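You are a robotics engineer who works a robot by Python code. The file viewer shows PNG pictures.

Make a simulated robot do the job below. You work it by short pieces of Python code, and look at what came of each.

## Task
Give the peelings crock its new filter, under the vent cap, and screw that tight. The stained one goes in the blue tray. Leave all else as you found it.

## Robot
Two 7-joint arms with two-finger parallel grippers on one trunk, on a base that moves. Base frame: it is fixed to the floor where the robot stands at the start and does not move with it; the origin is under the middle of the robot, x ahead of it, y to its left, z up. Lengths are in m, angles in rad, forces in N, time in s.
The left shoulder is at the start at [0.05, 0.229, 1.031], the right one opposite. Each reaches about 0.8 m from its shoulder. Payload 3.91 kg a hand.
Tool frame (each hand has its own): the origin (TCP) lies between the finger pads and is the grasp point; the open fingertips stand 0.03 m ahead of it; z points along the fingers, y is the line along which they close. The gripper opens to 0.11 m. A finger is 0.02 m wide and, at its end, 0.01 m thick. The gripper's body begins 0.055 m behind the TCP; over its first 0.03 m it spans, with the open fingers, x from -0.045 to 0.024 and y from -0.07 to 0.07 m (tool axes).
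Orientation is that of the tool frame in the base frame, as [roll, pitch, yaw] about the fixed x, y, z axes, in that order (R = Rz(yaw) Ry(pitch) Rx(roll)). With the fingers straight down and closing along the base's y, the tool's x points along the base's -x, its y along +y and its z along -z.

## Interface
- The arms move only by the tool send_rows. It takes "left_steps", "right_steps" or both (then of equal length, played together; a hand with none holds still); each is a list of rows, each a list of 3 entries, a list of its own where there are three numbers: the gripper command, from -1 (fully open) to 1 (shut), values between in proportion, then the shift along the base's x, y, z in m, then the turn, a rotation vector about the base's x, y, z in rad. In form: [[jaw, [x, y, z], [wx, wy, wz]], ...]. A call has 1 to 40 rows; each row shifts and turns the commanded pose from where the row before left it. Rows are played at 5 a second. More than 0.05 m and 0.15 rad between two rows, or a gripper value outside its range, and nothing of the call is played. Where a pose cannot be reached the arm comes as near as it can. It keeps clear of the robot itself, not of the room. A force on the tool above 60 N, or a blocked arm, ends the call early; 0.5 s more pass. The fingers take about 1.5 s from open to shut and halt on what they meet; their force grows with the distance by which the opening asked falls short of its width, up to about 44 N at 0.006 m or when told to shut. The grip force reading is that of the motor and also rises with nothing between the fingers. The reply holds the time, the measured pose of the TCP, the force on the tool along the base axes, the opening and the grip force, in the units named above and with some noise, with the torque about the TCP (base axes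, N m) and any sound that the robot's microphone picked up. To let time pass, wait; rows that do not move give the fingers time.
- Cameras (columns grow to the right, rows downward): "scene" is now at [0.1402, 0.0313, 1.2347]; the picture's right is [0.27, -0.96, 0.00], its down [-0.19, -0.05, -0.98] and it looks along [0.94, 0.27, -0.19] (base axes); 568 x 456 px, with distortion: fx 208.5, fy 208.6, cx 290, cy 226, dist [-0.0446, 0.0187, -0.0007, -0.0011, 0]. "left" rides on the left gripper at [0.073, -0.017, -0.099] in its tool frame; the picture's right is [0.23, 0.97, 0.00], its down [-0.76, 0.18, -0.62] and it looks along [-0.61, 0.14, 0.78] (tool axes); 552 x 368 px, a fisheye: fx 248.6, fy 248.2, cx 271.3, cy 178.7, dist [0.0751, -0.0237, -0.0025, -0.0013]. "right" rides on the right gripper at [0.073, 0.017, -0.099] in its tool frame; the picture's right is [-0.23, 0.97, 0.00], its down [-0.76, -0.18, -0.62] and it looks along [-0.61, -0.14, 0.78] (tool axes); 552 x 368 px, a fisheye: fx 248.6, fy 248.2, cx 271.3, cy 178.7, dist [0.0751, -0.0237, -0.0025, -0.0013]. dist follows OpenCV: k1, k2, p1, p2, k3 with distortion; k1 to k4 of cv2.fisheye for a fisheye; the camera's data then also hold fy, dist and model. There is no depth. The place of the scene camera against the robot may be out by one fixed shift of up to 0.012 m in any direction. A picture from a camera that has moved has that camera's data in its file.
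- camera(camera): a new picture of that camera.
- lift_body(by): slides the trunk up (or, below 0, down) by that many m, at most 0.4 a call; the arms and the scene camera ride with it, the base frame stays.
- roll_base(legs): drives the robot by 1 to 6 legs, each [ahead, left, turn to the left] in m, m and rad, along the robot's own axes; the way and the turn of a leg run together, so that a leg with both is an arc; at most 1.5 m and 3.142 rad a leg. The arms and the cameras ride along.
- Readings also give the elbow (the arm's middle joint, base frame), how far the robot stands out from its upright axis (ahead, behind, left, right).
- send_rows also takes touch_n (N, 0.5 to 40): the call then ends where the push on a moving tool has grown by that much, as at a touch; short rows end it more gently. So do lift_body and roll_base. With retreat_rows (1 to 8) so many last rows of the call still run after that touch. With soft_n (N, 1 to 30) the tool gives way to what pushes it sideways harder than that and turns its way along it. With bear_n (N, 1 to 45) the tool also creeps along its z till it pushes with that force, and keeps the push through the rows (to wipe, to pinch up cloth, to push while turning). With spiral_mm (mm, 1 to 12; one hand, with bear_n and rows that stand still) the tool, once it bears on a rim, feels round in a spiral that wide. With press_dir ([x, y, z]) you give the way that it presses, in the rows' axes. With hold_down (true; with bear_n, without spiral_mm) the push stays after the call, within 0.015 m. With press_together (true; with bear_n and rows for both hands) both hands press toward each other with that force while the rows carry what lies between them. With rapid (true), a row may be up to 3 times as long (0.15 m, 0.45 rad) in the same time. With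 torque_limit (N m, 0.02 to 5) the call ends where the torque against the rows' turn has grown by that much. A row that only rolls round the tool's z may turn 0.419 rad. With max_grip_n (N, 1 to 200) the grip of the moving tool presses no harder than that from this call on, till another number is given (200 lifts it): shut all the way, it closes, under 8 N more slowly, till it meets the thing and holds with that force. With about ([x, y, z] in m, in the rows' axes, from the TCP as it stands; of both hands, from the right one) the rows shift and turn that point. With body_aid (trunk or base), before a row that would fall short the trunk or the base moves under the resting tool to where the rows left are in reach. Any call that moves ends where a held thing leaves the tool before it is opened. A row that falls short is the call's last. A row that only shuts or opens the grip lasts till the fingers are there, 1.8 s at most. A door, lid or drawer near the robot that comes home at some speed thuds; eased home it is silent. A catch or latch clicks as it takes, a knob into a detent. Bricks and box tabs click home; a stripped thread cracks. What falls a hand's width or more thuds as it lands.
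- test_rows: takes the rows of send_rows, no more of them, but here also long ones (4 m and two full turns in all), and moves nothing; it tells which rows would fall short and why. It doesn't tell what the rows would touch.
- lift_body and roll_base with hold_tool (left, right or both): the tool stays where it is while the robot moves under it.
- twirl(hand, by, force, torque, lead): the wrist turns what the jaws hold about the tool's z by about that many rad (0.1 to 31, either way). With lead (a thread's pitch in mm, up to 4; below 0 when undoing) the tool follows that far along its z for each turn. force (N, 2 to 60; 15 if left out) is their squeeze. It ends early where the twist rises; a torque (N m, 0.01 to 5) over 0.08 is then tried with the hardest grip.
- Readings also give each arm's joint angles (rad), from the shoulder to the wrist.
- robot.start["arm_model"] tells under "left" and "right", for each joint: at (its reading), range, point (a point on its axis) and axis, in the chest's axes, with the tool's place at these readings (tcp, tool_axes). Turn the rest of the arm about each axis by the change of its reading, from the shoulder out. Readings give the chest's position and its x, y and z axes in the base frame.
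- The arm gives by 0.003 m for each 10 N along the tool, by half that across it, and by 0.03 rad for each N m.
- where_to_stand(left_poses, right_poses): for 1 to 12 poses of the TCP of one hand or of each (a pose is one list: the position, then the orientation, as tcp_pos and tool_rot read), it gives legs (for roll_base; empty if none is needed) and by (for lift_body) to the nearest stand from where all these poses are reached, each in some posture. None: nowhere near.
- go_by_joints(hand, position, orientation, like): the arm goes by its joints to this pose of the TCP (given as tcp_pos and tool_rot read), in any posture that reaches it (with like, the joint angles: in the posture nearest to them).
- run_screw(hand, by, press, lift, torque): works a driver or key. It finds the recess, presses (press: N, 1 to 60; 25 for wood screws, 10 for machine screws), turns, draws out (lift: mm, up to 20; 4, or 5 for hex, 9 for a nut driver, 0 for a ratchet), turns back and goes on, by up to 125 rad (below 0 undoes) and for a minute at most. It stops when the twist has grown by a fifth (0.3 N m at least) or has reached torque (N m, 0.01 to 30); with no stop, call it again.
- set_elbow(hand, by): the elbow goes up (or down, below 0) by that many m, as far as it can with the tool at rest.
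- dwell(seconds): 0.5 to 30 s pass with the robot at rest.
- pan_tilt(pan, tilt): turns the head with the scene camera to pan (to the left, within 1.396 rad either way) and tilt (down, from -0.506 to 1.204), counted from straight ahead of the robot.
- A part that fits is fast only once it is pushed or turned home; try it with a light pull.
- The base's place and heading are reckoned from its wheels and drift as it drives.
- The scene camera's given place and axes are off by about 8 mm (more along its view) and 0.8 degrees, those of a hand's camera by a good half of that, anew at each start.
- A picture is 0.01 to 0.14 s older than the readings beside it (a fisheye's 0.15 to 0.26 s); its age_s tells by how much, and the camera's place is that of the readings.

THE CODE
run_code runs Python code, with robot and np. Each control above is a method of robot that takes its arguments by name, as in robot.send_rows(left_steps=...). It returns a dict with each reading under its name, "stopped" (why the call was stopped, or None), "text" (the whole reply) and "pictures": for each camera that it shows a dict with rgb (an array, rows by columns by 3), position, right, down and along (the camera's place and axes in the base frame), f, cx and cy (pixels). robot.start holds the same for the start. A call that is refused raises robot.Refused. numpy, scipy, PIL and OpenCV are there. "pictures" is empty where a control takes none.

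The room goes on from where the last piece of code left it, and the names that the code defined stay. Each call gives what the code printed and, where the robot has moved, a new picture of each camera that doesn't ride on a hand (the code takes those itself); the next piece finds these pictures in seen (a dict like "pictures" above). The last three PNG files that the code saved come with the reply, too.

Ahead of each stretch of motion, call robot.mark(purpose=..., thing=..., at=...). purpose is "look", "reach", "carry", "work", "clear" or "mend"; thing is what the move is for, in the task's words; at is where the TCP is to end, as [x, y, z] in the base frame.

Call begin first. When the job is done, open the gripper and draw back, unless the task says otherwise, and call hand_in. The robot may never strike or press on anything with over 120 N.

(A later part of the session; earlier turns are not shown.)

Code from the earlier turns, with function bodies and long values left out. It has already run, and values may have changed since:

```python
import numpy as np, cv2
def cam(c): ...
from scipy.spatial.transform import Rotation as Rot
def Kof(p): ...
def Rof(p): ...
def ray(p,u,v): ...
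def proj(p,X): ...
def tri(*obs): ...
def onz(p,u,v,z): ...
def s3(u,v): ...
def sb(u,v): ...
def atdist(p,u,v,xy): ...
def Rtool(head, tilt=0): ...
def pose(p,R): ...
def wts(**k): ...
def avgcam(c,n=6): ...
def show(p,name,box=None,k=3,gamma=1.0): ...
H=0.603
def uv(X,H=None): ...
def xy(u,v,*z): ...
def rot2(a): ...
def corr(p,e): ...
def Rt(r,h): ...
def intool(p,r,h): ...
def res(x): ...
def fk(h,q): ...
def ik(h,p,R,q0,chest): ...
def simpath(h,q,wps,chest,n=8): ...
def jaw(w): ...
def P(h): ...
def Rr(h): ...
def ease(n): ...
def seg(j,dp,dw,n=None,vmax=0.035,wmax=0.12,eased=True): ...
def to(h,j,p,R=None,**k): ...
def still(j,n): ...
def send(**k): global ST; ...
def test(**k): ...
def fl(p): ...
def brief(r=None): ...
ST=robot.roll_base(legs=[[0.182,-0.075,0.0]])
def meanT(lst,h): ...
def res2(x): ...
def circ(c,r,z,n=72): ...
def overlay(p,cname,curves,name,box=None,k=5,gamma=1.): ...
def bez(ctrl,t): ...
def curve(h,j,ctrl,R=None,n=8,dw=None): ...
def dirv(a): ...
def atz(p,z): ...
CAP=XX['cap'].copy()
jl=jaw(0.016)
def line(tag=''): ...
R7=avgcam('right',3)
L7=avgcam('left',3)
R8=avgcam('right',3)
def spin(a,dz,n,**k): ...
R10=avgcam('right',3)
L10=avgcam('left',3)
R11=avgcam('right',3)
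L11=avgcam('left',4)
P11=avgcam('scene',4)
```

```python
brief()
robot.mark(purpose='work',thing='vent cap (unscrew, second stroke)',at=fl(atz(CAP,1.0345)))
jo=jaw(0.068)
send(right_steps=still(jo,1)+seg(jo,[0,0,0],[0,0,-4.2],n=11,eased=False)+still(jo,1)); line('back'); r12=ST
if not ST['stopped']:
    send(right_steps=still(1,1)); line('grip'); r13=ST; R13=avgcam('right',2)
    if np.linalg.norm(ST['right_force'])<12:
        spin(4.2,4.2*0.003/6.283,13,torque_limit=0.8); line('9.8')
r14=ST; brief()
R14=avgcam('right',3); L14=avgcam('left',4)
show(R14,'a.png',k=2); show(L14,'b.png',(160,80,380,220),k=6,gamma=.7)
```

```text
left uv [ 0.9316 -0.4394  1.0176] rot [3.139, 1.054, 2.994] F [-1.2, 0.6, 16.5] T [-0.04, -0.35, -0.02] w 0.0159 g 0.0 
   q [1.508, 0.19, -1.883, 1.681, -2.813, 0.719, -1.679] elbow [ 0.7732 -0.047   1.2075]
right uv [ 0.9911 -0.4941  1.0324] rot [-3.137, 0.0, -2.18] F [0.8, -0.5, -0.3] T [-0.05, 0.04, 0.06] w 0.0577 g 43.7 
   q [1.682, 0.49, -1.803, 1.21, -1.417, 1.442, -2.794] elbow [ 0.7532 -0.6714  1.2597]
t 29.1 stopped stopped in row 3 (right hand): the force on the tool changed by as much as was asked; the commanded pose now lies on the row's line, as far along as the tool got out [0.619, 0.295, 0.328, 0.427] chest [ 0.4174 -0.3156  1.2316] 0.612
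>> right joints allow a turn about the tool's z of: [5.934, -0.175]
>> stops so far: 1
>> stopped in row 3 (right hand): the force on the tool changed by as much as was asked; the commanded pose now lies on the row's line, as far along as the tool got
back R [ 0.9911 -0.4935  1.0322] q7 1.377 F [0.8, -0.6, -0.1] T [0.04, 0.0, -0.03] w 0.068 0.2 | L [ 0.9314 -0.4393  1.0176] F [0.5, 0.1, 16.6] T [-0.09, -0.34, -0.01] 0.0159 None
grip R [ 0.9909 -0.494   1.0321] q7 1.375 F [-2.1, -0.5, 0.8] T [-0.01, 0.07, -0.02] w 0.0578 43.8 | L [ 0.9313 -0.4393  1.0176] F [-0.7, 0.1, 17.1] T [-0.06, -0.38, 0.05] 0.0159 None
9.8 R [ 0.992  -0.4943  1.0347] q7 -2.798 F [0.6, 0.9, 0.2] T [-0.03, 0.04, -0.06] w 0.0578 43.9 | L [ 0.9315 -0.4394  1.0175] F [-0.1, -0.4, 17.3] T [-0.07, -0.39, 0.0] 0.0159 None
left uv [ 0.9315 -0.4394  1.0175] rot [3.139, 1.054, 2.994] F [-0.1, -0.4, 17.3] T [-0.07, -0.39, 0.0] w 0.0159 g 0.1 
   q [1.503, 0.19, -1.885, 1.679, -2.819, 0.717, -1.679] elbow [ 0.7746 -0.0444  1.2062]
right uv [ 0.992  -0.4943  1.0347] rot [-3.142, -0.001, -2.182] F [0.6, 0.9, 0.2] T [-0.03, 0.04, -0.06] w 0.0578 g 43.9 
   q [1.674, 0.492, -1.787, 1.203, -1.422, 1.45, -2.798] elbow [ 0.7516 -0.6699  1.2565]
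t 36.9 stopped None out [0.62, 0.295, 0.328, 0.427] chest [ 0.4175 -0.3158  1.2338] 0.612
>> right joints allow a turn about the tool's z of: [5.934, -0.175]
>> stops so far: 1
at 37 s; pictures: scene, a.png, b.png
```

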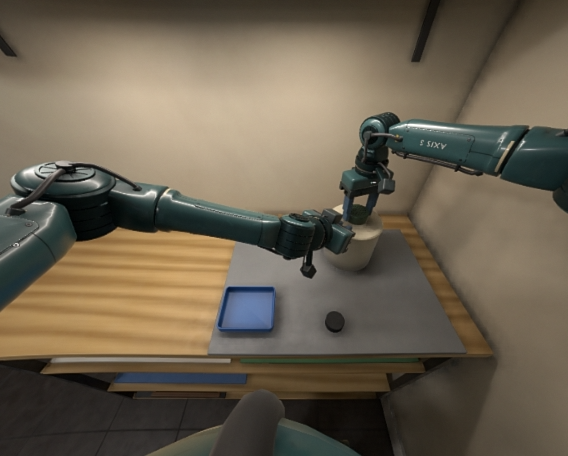

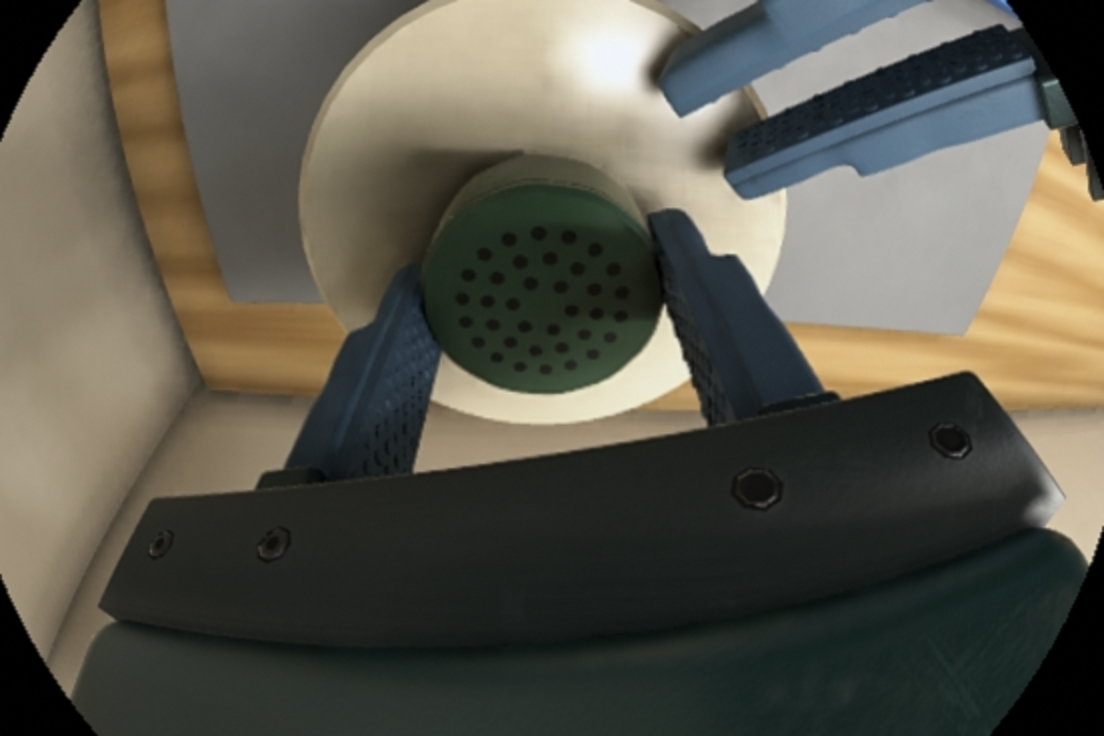

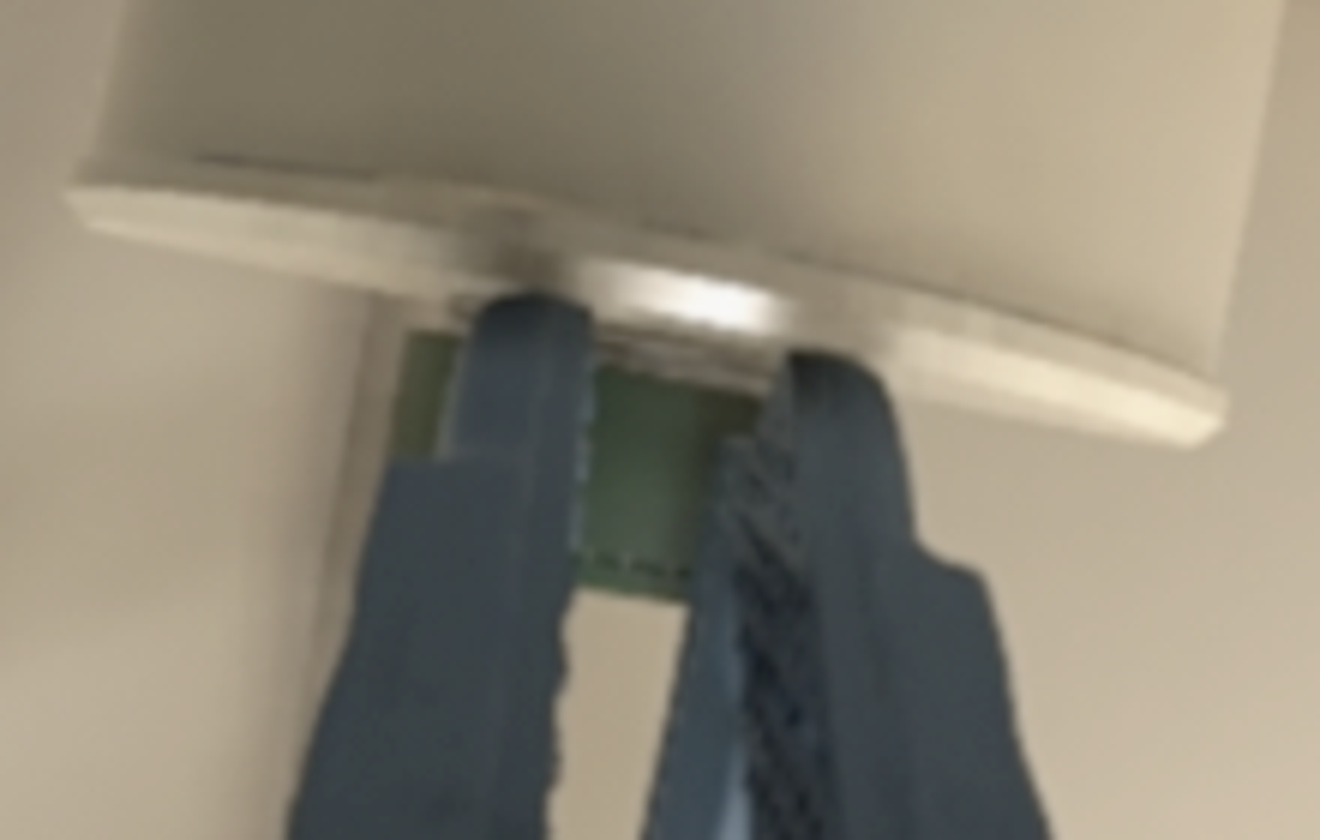

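```python
robot.mark(purpose='carry',thing='vent cap (lift off)',at=fl(atz(CAP,1.0665)))
send(right_steps=seg(1,[0,0,0.004],[0,0,0],n=2,eased=False)+seg(1,[0,0,0.028],[0,0,0],n=6,eased=False)+still(1,1),touch_n=6); line('lift'); r15=ST
R15=avgcam('right',3); L15=avgcam('left',4); P15=avgcam('scene',4)
show(R15,'a.png',k=2); show(L15,'b.png',(160,80,380,220),k=6,gamma=.7); show(P15,'c.png',(300,160,420,280),8)
```

```text
lift R [ 0.9921 -0.4942  1.0347] q7 -2.796 F [1.6, -0.8, -1.3] T [-0.05, 0.04, 0.04] w 0.0578 43.6 | L [ 0.9317 -0.4393  1.0176] F [-0.1, -0.4, 17.5] T [-0.07, -0.37, -0.03] 0.0159 stopped in row 3 (right hand): the force on the tool changed by as much as was asked; the commanded pose now lies on the row's line, as far along as the tool got
>> stopped in row 3 (right hand): the force on the tool changed by as much as was asked; the commanded pose now lies on the row's line, as far along as the tool got
at 38 s; pictures: scene, a.png, b.png, c.png
```

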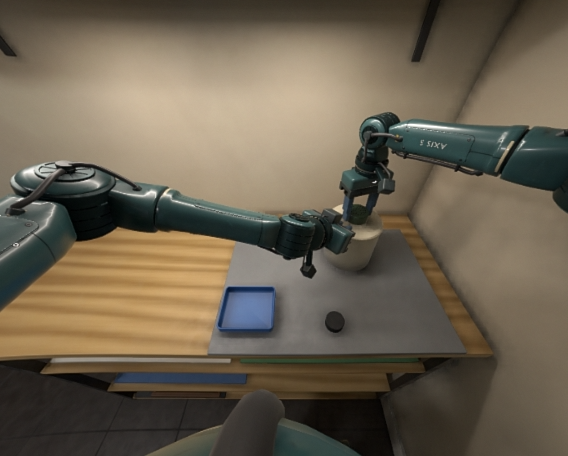

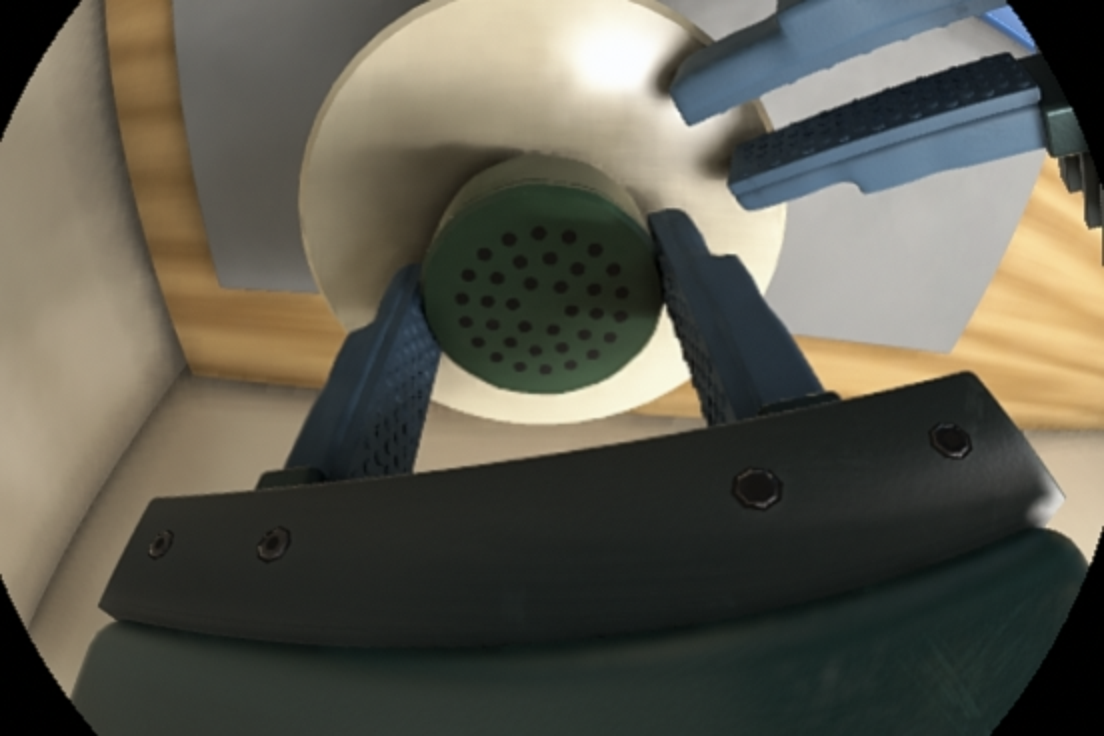

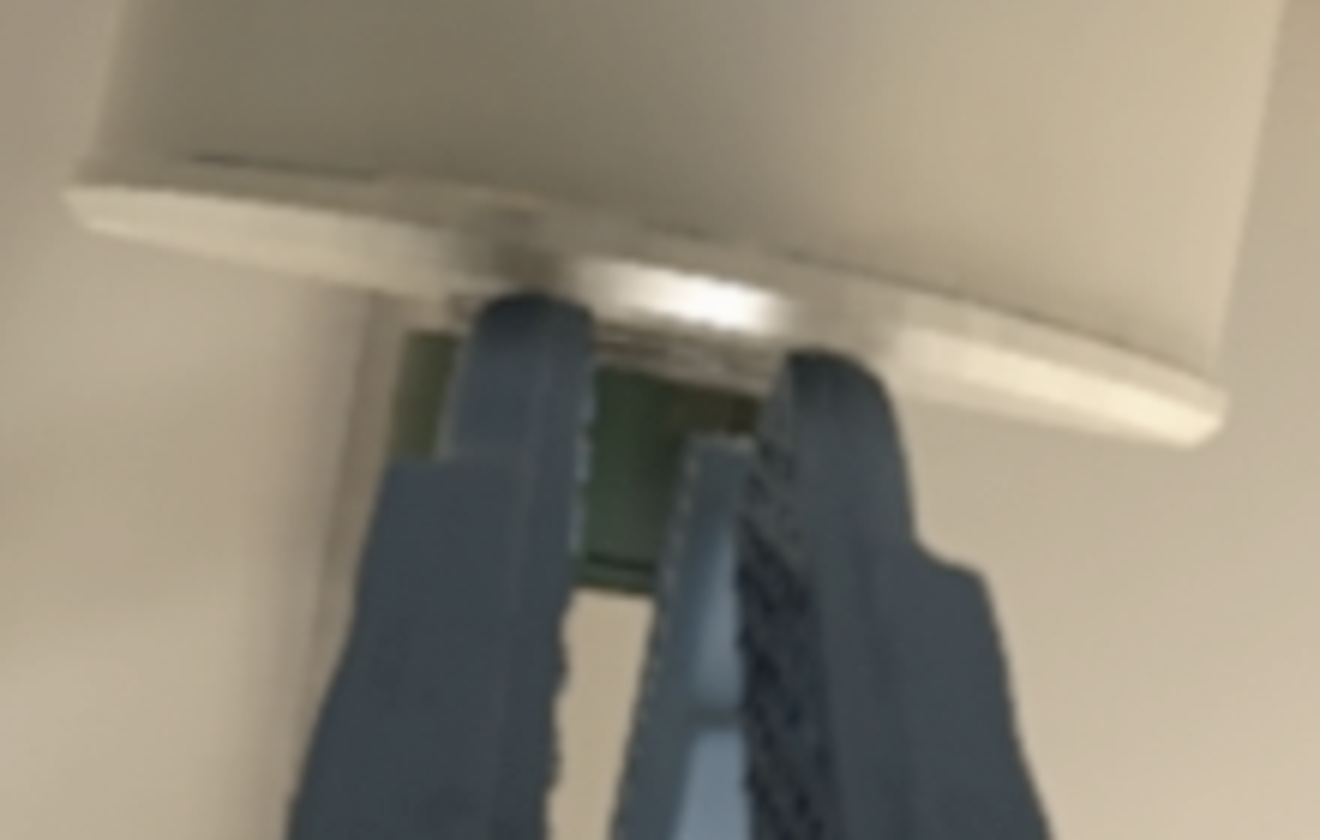

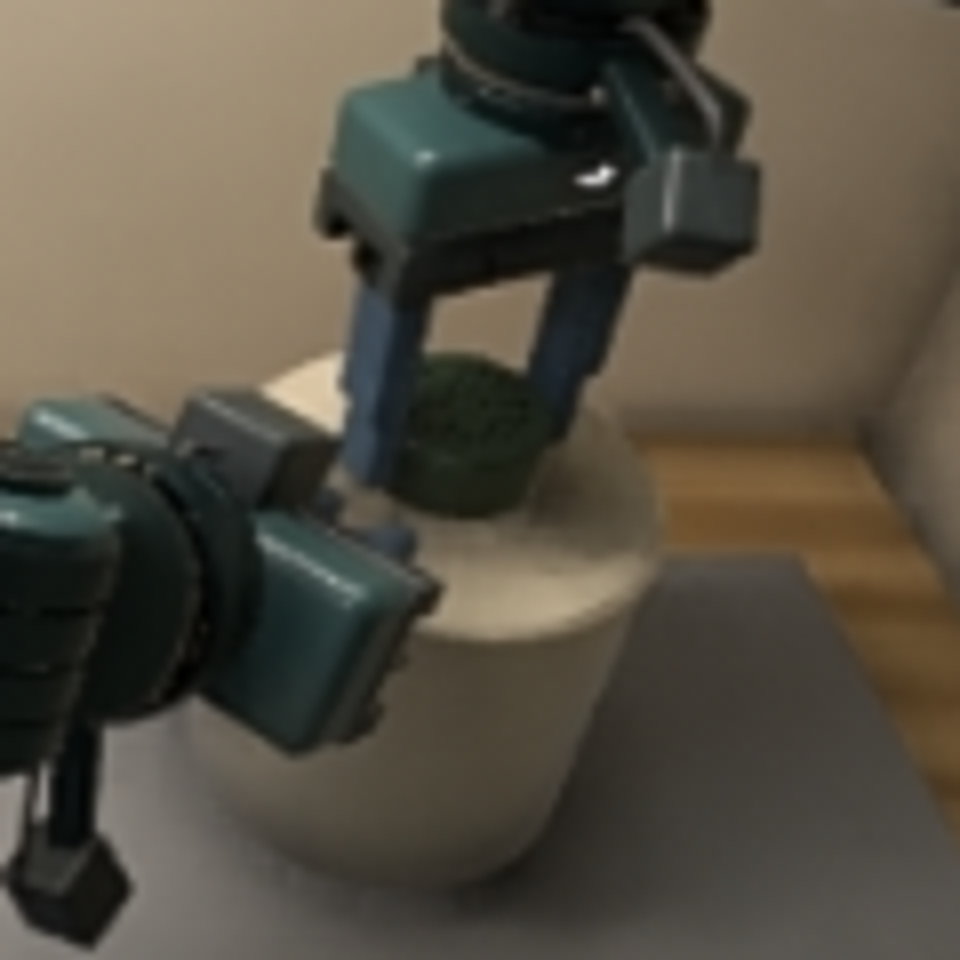

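```python
robot.mark(purpose='work',thing='vent cap (unscrew, third stroke)',at=fl(atz(CAP,1.0385)))
send(right_steps=still(jo,1)+seg(jo,[0,0,0],[0,0,-5.6],n=14,eased=False)+still(jo,1)); line('back'); r16=ST
if not ST['stopped']:
    send(right_steps=still(1,1)); line('grip'); r17=ST; R17=avgcam('right',2)
    if np.linalg.norm(ST['right_force'])<12:
        rows=seg(1,[0,0,5.6*0.003/6.283],[0,0,5.6],n=17,eased=False)
        for k in range(4): rows[k][1][2]+=0.0003
        send(right_steps=rows+still(1,3),torque_limit=0.8); line('15.4')
r18=ST; brief()
R18=avgcam('right',3); L18=avgcam('left',4)
show(R18,'a.png',k=2); show(L18,'b.png',(160,80,380,220),k=6,gamma=.7)
```

```text
back R [ 0.9914 -0.4953  1.0353] q7 2.759 F [-0.1, -0.3, 0.4] T [0.02, 0.0, -0.01] w 0.0677 0.0 | L [ 0.9316 -0.4393  1.0175] F [0.7, 0.5, 17.3] T [0.0, -0.37, -0.01] 0.0159 None
grip R [ 0.9913 -0.495   1.035 ] q7 2.761 F [-1.2, 2.4, -0.3] T [0.01, 0.03, 0.03] w 0.0585 44.2 | L [ 0.9314 -0.4392  1.0175] F [0.1, 0.2, 17.8] T [-0.02, -0.39, 0.02] 0.0159 None
15.4 R [ 0.9931 -0.4942  1.0381] q7 -2.793 F [-1.1, 0.2, -5.6] T [-0.08, 0.03, -0.04] w 0.0585 43.9 | L [ 0.9317 -0.4394  1.0175] F [0.4, -0.2, 18.1] T [-0.07, -0.37, 0.02] 0.0159 None
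left uv [ 0.9317 -0.4394  1.0175] rot [3.139, 1.058, 2.995] F [0.4, -0.2, 18.1] T [-0.07, -0.37, 0.02] w 0.0159 g 0.1 
   q [1.499, 0.19, -1.885, 1.677, -2.824, 0.717, -1.677] elbow [ 0.7746 -0.0444  1.2062]
right uv [ 0.9931 -0.4942  1.0381] rot [-3.136, -0.002, -2.182] F [-1.1, 0.2, -5.6] T [-0.08, 0.03, -0.04] w 0.0585 g 43.9 
   q [1.663, 0.492, -1.761, 1.204, -1.445, 1.468, -2.793] elbow [ 0.7509 -0.6746  1.2568]
t 46.9 stopped None out [0.62, 0.295, 0.328, 0.426] chest [ 0.4175 -0.3157  1.2349] 0.612
>> right joints allow a turn about the tool's z of: [5.934, -0.175]
>> stops so far: 1
at 47 s; pictures: scene, a.png, b.png
```

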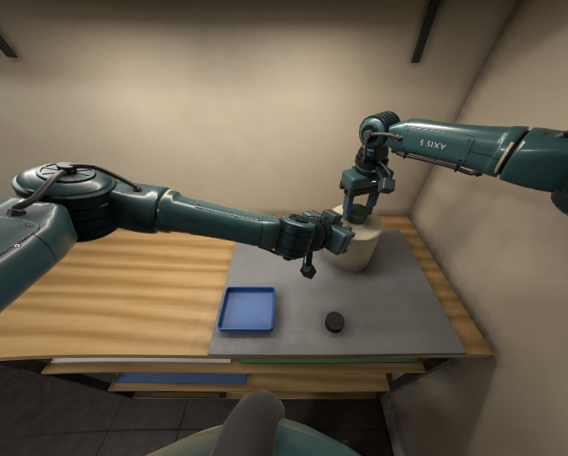

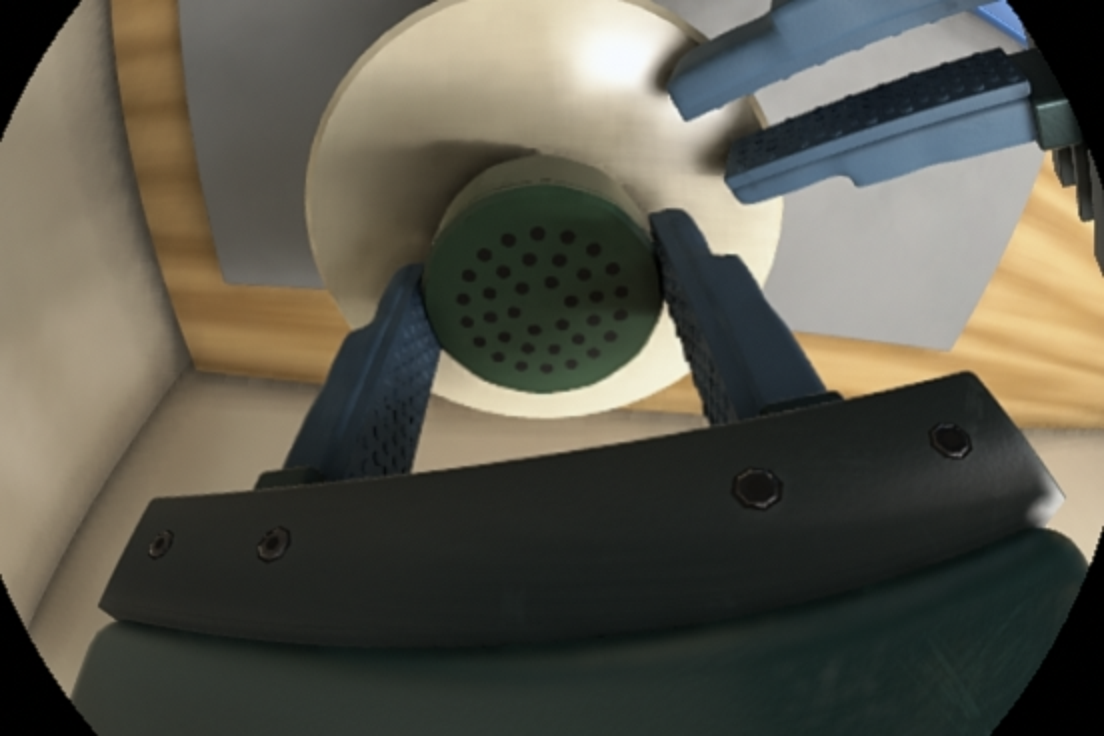

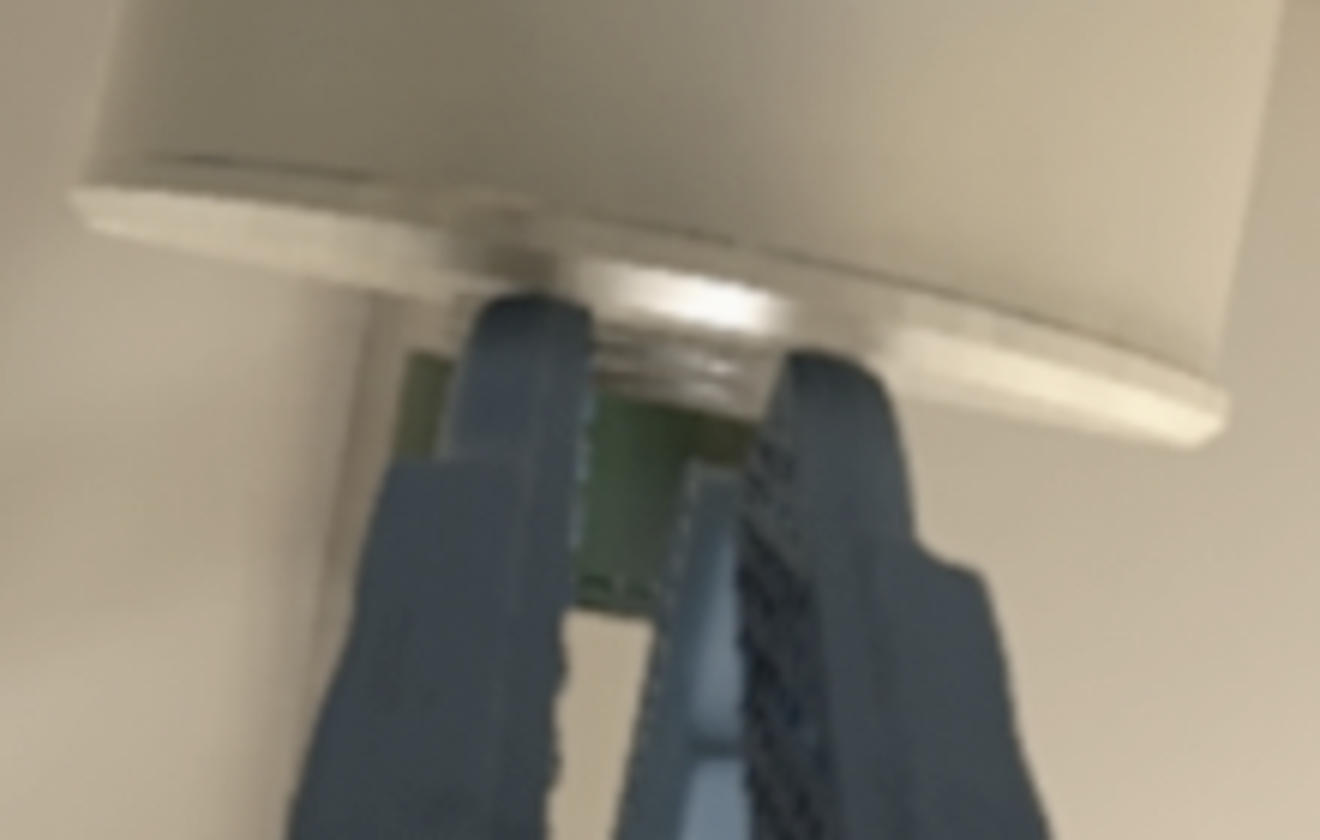

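```python
robot.mark(purpose='work',thing='vent cap (unscrew, fourth stroke)',at=fl(atz(CAP,1.041)))
a=5.385
send(right_steps=still(jo,1)+seg(jo,[0,0,-0.0015],[0,0,-a],n=14,eased=False)+still(jo,1)); line('back'); r19=ST
if not ST['stopped']:
    send(right_steps=still(1,1)); line('grip'); r20=ST; R20=avgcam('right',2)
    if np.linalg.norm(ST['right_force'])<12:
        rows=seg(1,[0,0,a*0.003/6.283],[0,0,a],n=17,eased=False)
        for k in range(4): rows[k][1][2]+=0.00025
        send(right_steps=rows+still(1,3),torque_limit=0.8); line('20.8')
r21=ST; brief()
R21=avgcam('right',3); L21=avgcam('left',4)
show(R21,'a.png',k=2); show(L21,'b.png',(160,80,380,220),k=6,gamma=.7)
```

```text
back R [ 0.9924 -0.4943  1.0385] q7 2.569 F [-0.6, -0.7, -0.1] T [0.02, 0.0, -0.01] w 0.0683 0.0 | L [ 0.9315 -0.4394  1.0175] F [-0.1, -0.3, 17.2] T [-0.12, -0.35, -0.01] 0.0159 None
grip R [ 0.9932 -0.4944  1.0386] q7 2.562 F [0.2, -1.3, 0.7] T [-0.03, 0.03, 0.03] w 0.058 43.7 | L [ 0.9317 -0.4394  1.0175] F [-0.7, -0.7, 17.7] T [-0.07, -0.35, 0.0] 0.0159 None
20.8 R [ 0.9917 -0.4955  1.0419] q7 -2.787 F [0.0, 0.0, 0.8] T [0.0, -0.01, 0.02] w 0.058 44.1 | L [ 0.9316 -0.4393  1.0175] F [-0.7, -0.1, 16.9] T [-0.08, -0.33, 0.02] 0.0159 None
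left uv [ 0.9316 -0.4393  1.0175] rot [3.139, 1.058, 2.995] F [-0.7, -0.1, 16.9] T [-0.08, -0.33, 0.02] w 0.0159 g 0.1 
   q [1.496, 0.19, -1.887, 1.674, -2.827, 0.716, -1.676] elbow [ 0.7708 -0.0443  1.2077]
right uv [ 0.9917 -0.4955  1.0419] rot [-3.142, 0.001, -2.188] F [0.0, 0.0, 0.8] T [0.0, -0.01, 0.02] w 0.058 g 44.1 
   q [1.653, 0.501, -1.737, 1.211, -1.456, 1.477, -2.787] elbow [ 0.7522 -0.6758  1.2578]
t 56.4 stopped None out [0.619, 0.295, 0.328, 0.428] chest [ 0.4158 -0.3168  1.2361] 0.612
>> right joints allow a turn about the tool's z of: [5.934, -0.175]
>> stops so far: 1
at 56 s; pictures: scene, a.png, b.png
```

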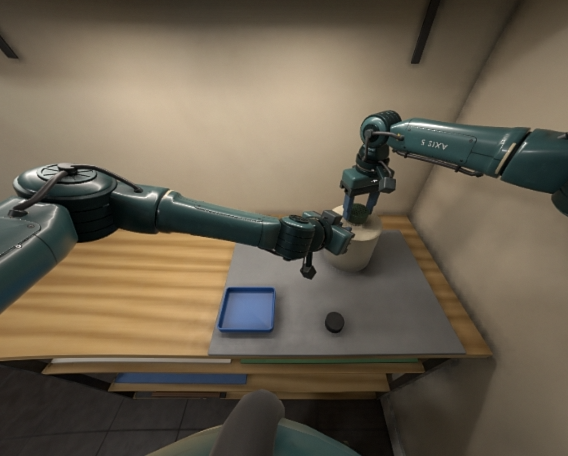

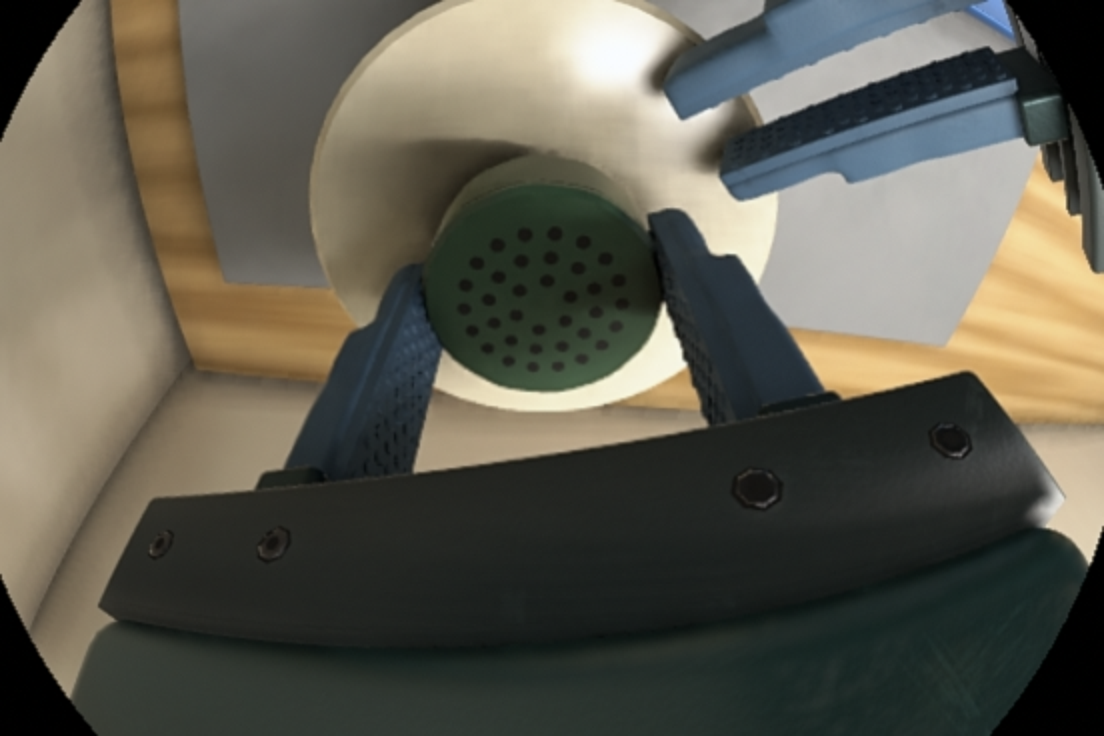

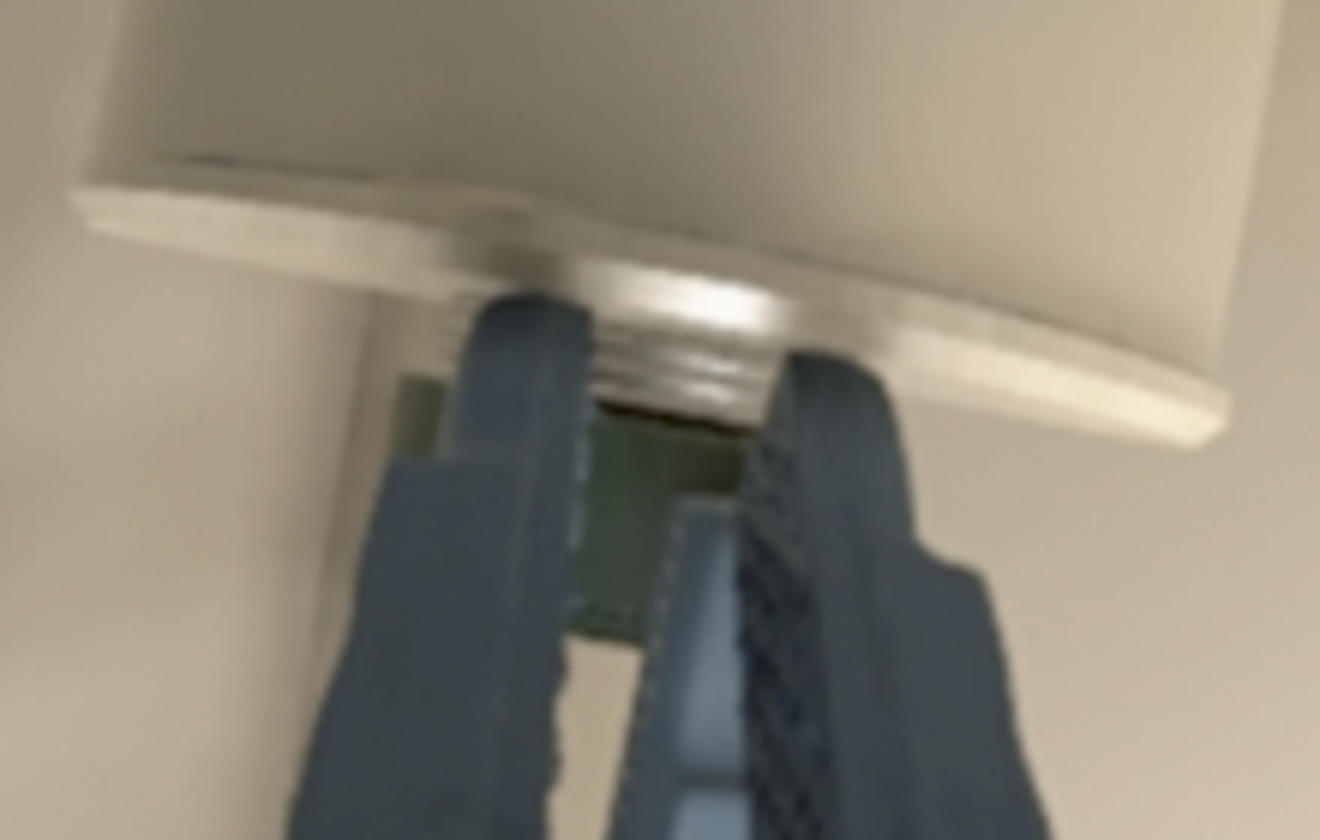

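```python
OFFP=P('right').copy(); OFFR=Rr('right')
AWAY=xy(1.03,-0.625,1.07)
up=seg(1,[0,0,0.018],[0,0,0],n=3,eased=False)
ts=np.r_[0,np.cumsum(ease(8))]; p0=OFFP+[0,0,0.018]
pts=np.array([bez([p0,atz(OFFP,1.08),AWAY],t) for t in ts])
away_rows=up+[[1,d.tolist(),[0,0,-0.5*f]] for d,f in zip(np.diff(pts,axis=0),ease(8))]
test(right_steps=away_rows)
robot.mark(purpose='carry',thing='vent cap (lift off and hold aside)',at=fl(AWAY))
send(right_steps=away_rows+still(1,1)); brief(); r22=ST
R22=avgcam('right',4); L22=avgcam('left',4); P22=avgcam('scene',4)
show(R22,'a.png',k=3); show(L22,'b.png',(160,80,380,220),k=6,gamma=.7); show(P22,'c.png',(300,160,420,280),8)
for tl in (0.3,0.35,0.4,0.45):
    Rg=Rtool(H-0.66,tl); print(tl); test(left_steps=to('left',0,atz(CAP,1.008)-Rg.apply([0.003,0,0.03]),Rg,n=10)+seg(0,[0,0,0.04],[0,0,0],n=3))
```

```text
every row is in reach
left uv [ 0.9315 -0.4394  1.0175] rot [3.139, 1.058, 2.995] F [0.2, -0.1, 16.7] T [-0.06, -0.34, 0.02] w 0.0159 g 0.1 
   q [1.496, 0.188, -1.887, 1.674, -2.827, 0.716, -1.676] elbow [ 0.7708 -0.0443  1.2077]
right uv [ 1.0292 -0.6257  1.0688] rot [3.141, 0.004, -2.682] F [-0.2, 1.0, -0.4] T [0.01, 0.0, -0.01] w 0.058 g 43.6 
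   q [1.676, 0.585, -1.723, 0.895, -1.445, 1.553, -2.69] elbow [ 0.7395 -0.6998  1.2609]
t 59.2 stopped None out [0.656, 0.295, 0.328, 0.444] chest [ 0.4158 -0.3168  1.2361] 0.612
>> right joints allow a turn about the tool's z of: [5.76, -0.175]
>> stops so far: 1
0.3
every row is in reach
0.35
every row is in reach
0.4
every row is in reach
0.45
every row is in reach
at 59 s; pictures: scene, a.png, b.png, c.png
```

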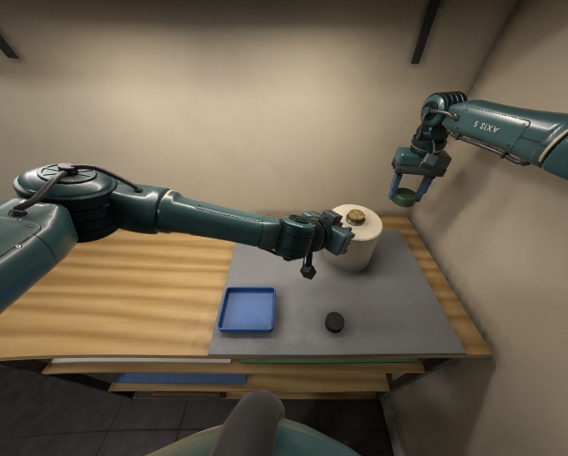

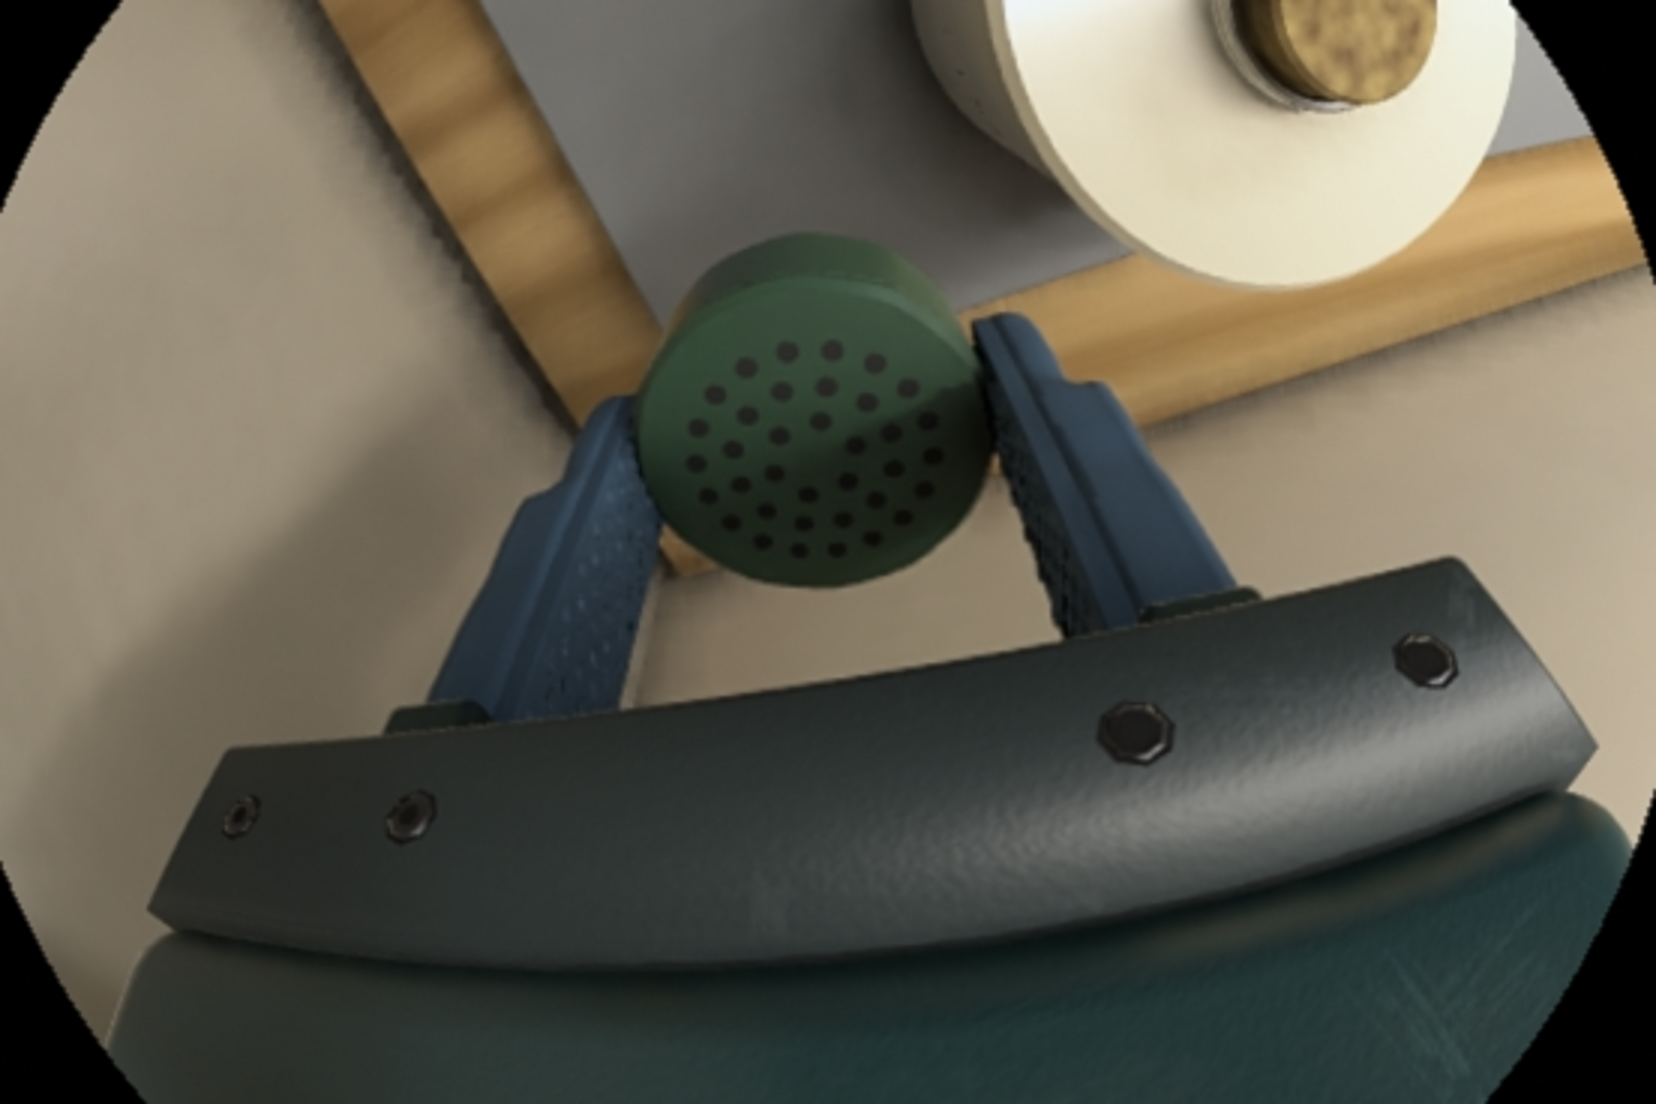

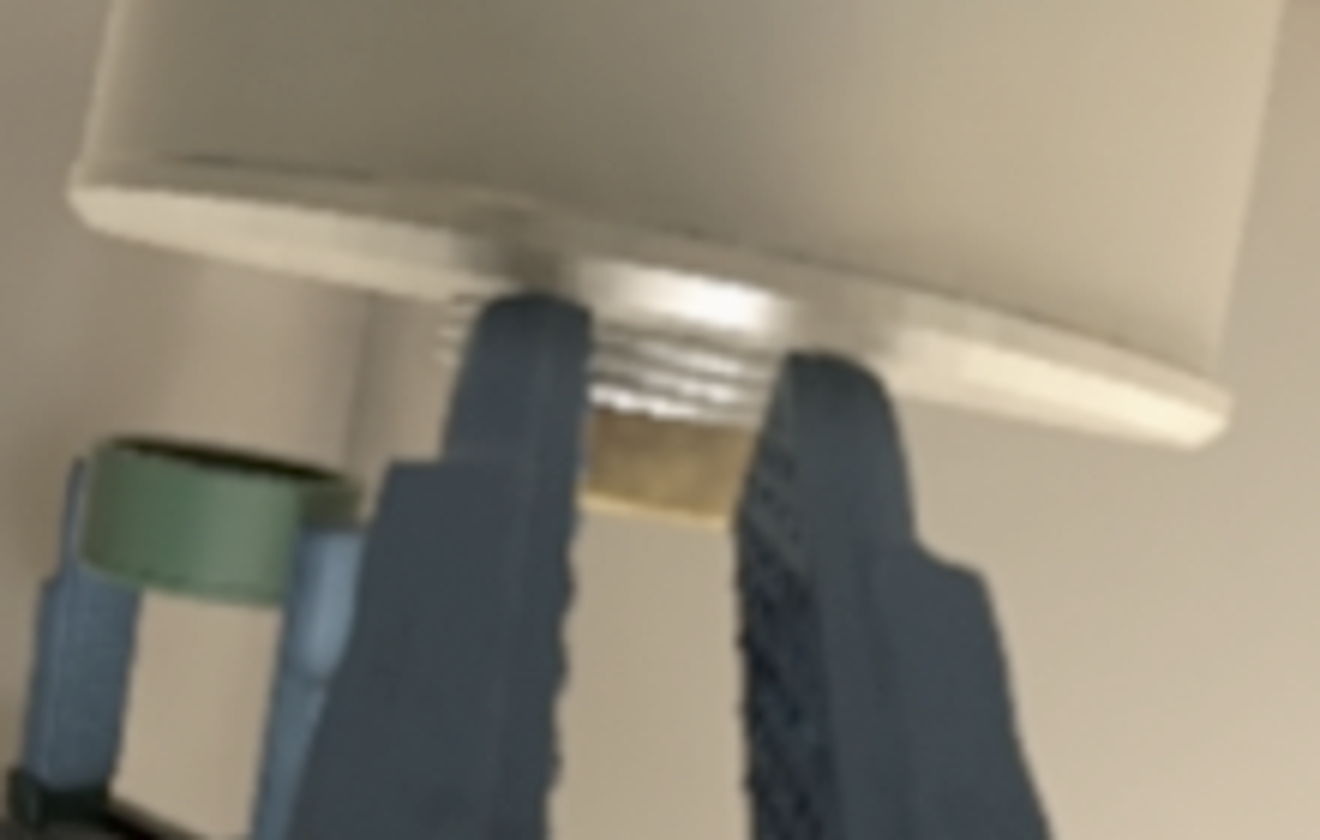

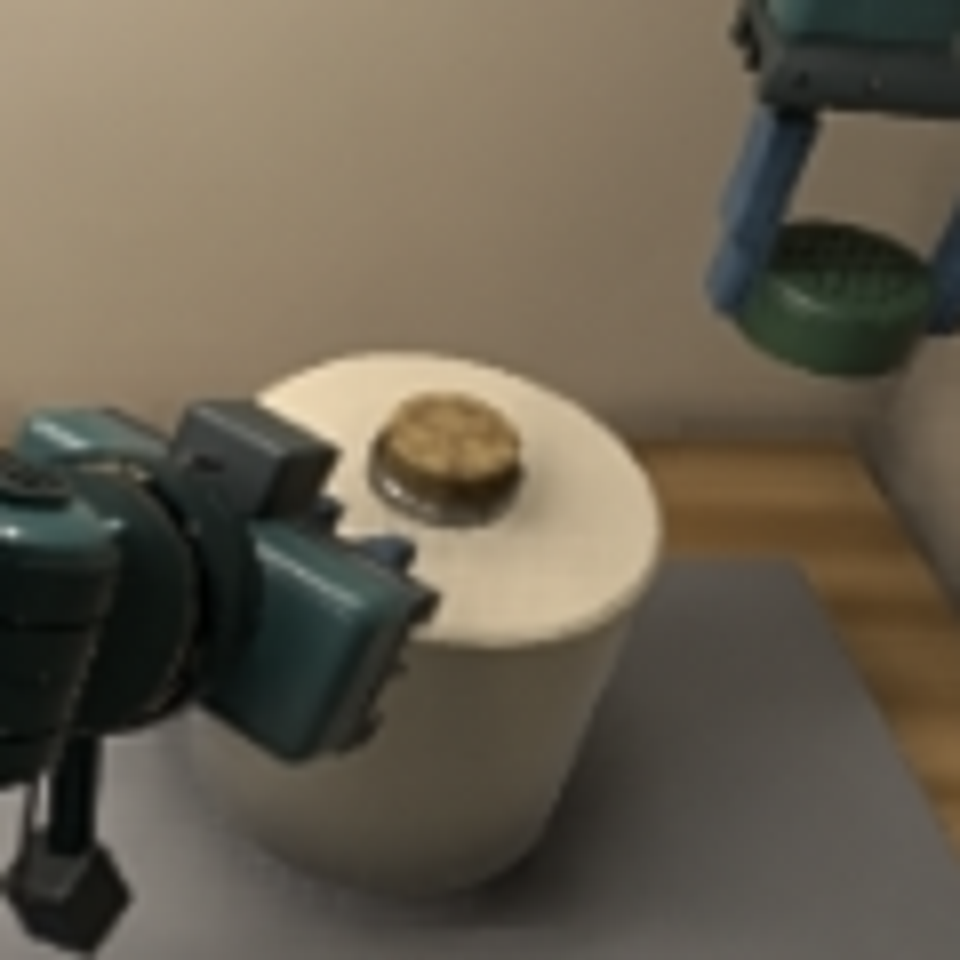

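```python
TIP=np.array([0.002,0,0.029])
def tipnow(h='left'): return P(h)+Rr(h).apply(TIP)
def tipcurve(h,j,ctrl,R=None,n=8):
    ts=np.r_[0,np.cumsum(ease(n))]; R0_=Rr(h); dw=(R*R0_.inv()).as_rotvec() if R is not None else np.zeros(3)
    pts=np.array([bez([tipnow(h)]+list(ctrl),t)-(Rot.from_rotvec(dw*t)*R0_).apply(TIP) for t in ts])
    js=j if isinstance(j,list) else [j]*n
    return [[jj,d.tolist(),(dw*f).tolist()] for jj,d,f in zip(js,np.diff(pts,axis=0),ease(n))]
NECK=xy(0.9918,-0.4945,1.0045)
RG=Rtool(H-0.66,0.33)
jf=jaw(0.06)
ls=tipcurve('left',[jl]+[jf]*9,[tipnow()+[0,0,0.045],atz(NECK,1.045),atz(NECK,1.028)],RG,n=10)
test(left_steps=ls)
robot.mark(purpose='reach',thing='stained filter',at=fl(atz(NECK,1.009)-RG.apply(TIP)))
send(left_steps=ls+still(jf,1)); brief(); r23=ST
R23=avgcam('right',4); L23=avgcam('left',4); P23=avgcam('scene',4)
cv=[circ(NECK,.021,1.016),circ(NECK,.025,1.0045),circ(NECK,.072,.992)]
overlay(L23,'left',cv,'a.png',(130,0,410,220),5); overlay(R23,'right',cv,'b.png',(290,0,552,130),5); show(P23,'c.png',(280,110,460,290),6)
print(uv(tipnow()))
```

```text
every row is in reach
left uv [ 0.9858 -0.4873  1.0441] rot [-3.135, 0.305, 3.086] F [-0.1, 0.1, 0.6] T [0.01, -0.01, 0.0] w 0.0594 g 0.0 
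   q [1.593, -0.401, -1.702, 0.541, -1.522, 1.222, -2.855] elbow [ 0.7443 -0.2239  1.2406]
right uv [ 1.032  -0.6249  1.0682] rot [3.14, 0.001, -2.68] F [0.2, -1.5, -0.6] T [-0.01, -0.02, -0.02] w 0.058 g 44.5 
   q [1.677, 0.586, -1.723, 0.895, -1.443, 1.553, -2.69] elbow [ 0.7395 -0.6998  1.2609]
t 61.7 stopped None out [0.657, 0.295, 0.296, 0.445] chest [ 0.4196 -0.3165  1.2357] 0.612
>> left joints allow a turn about the tool's z of: [0.0, -5.76]
>> stops so far: 1
[ 0.9911 -0.4916  1.0158]
at 62 s; pictures: scene, a.png, b.png, c.png
```

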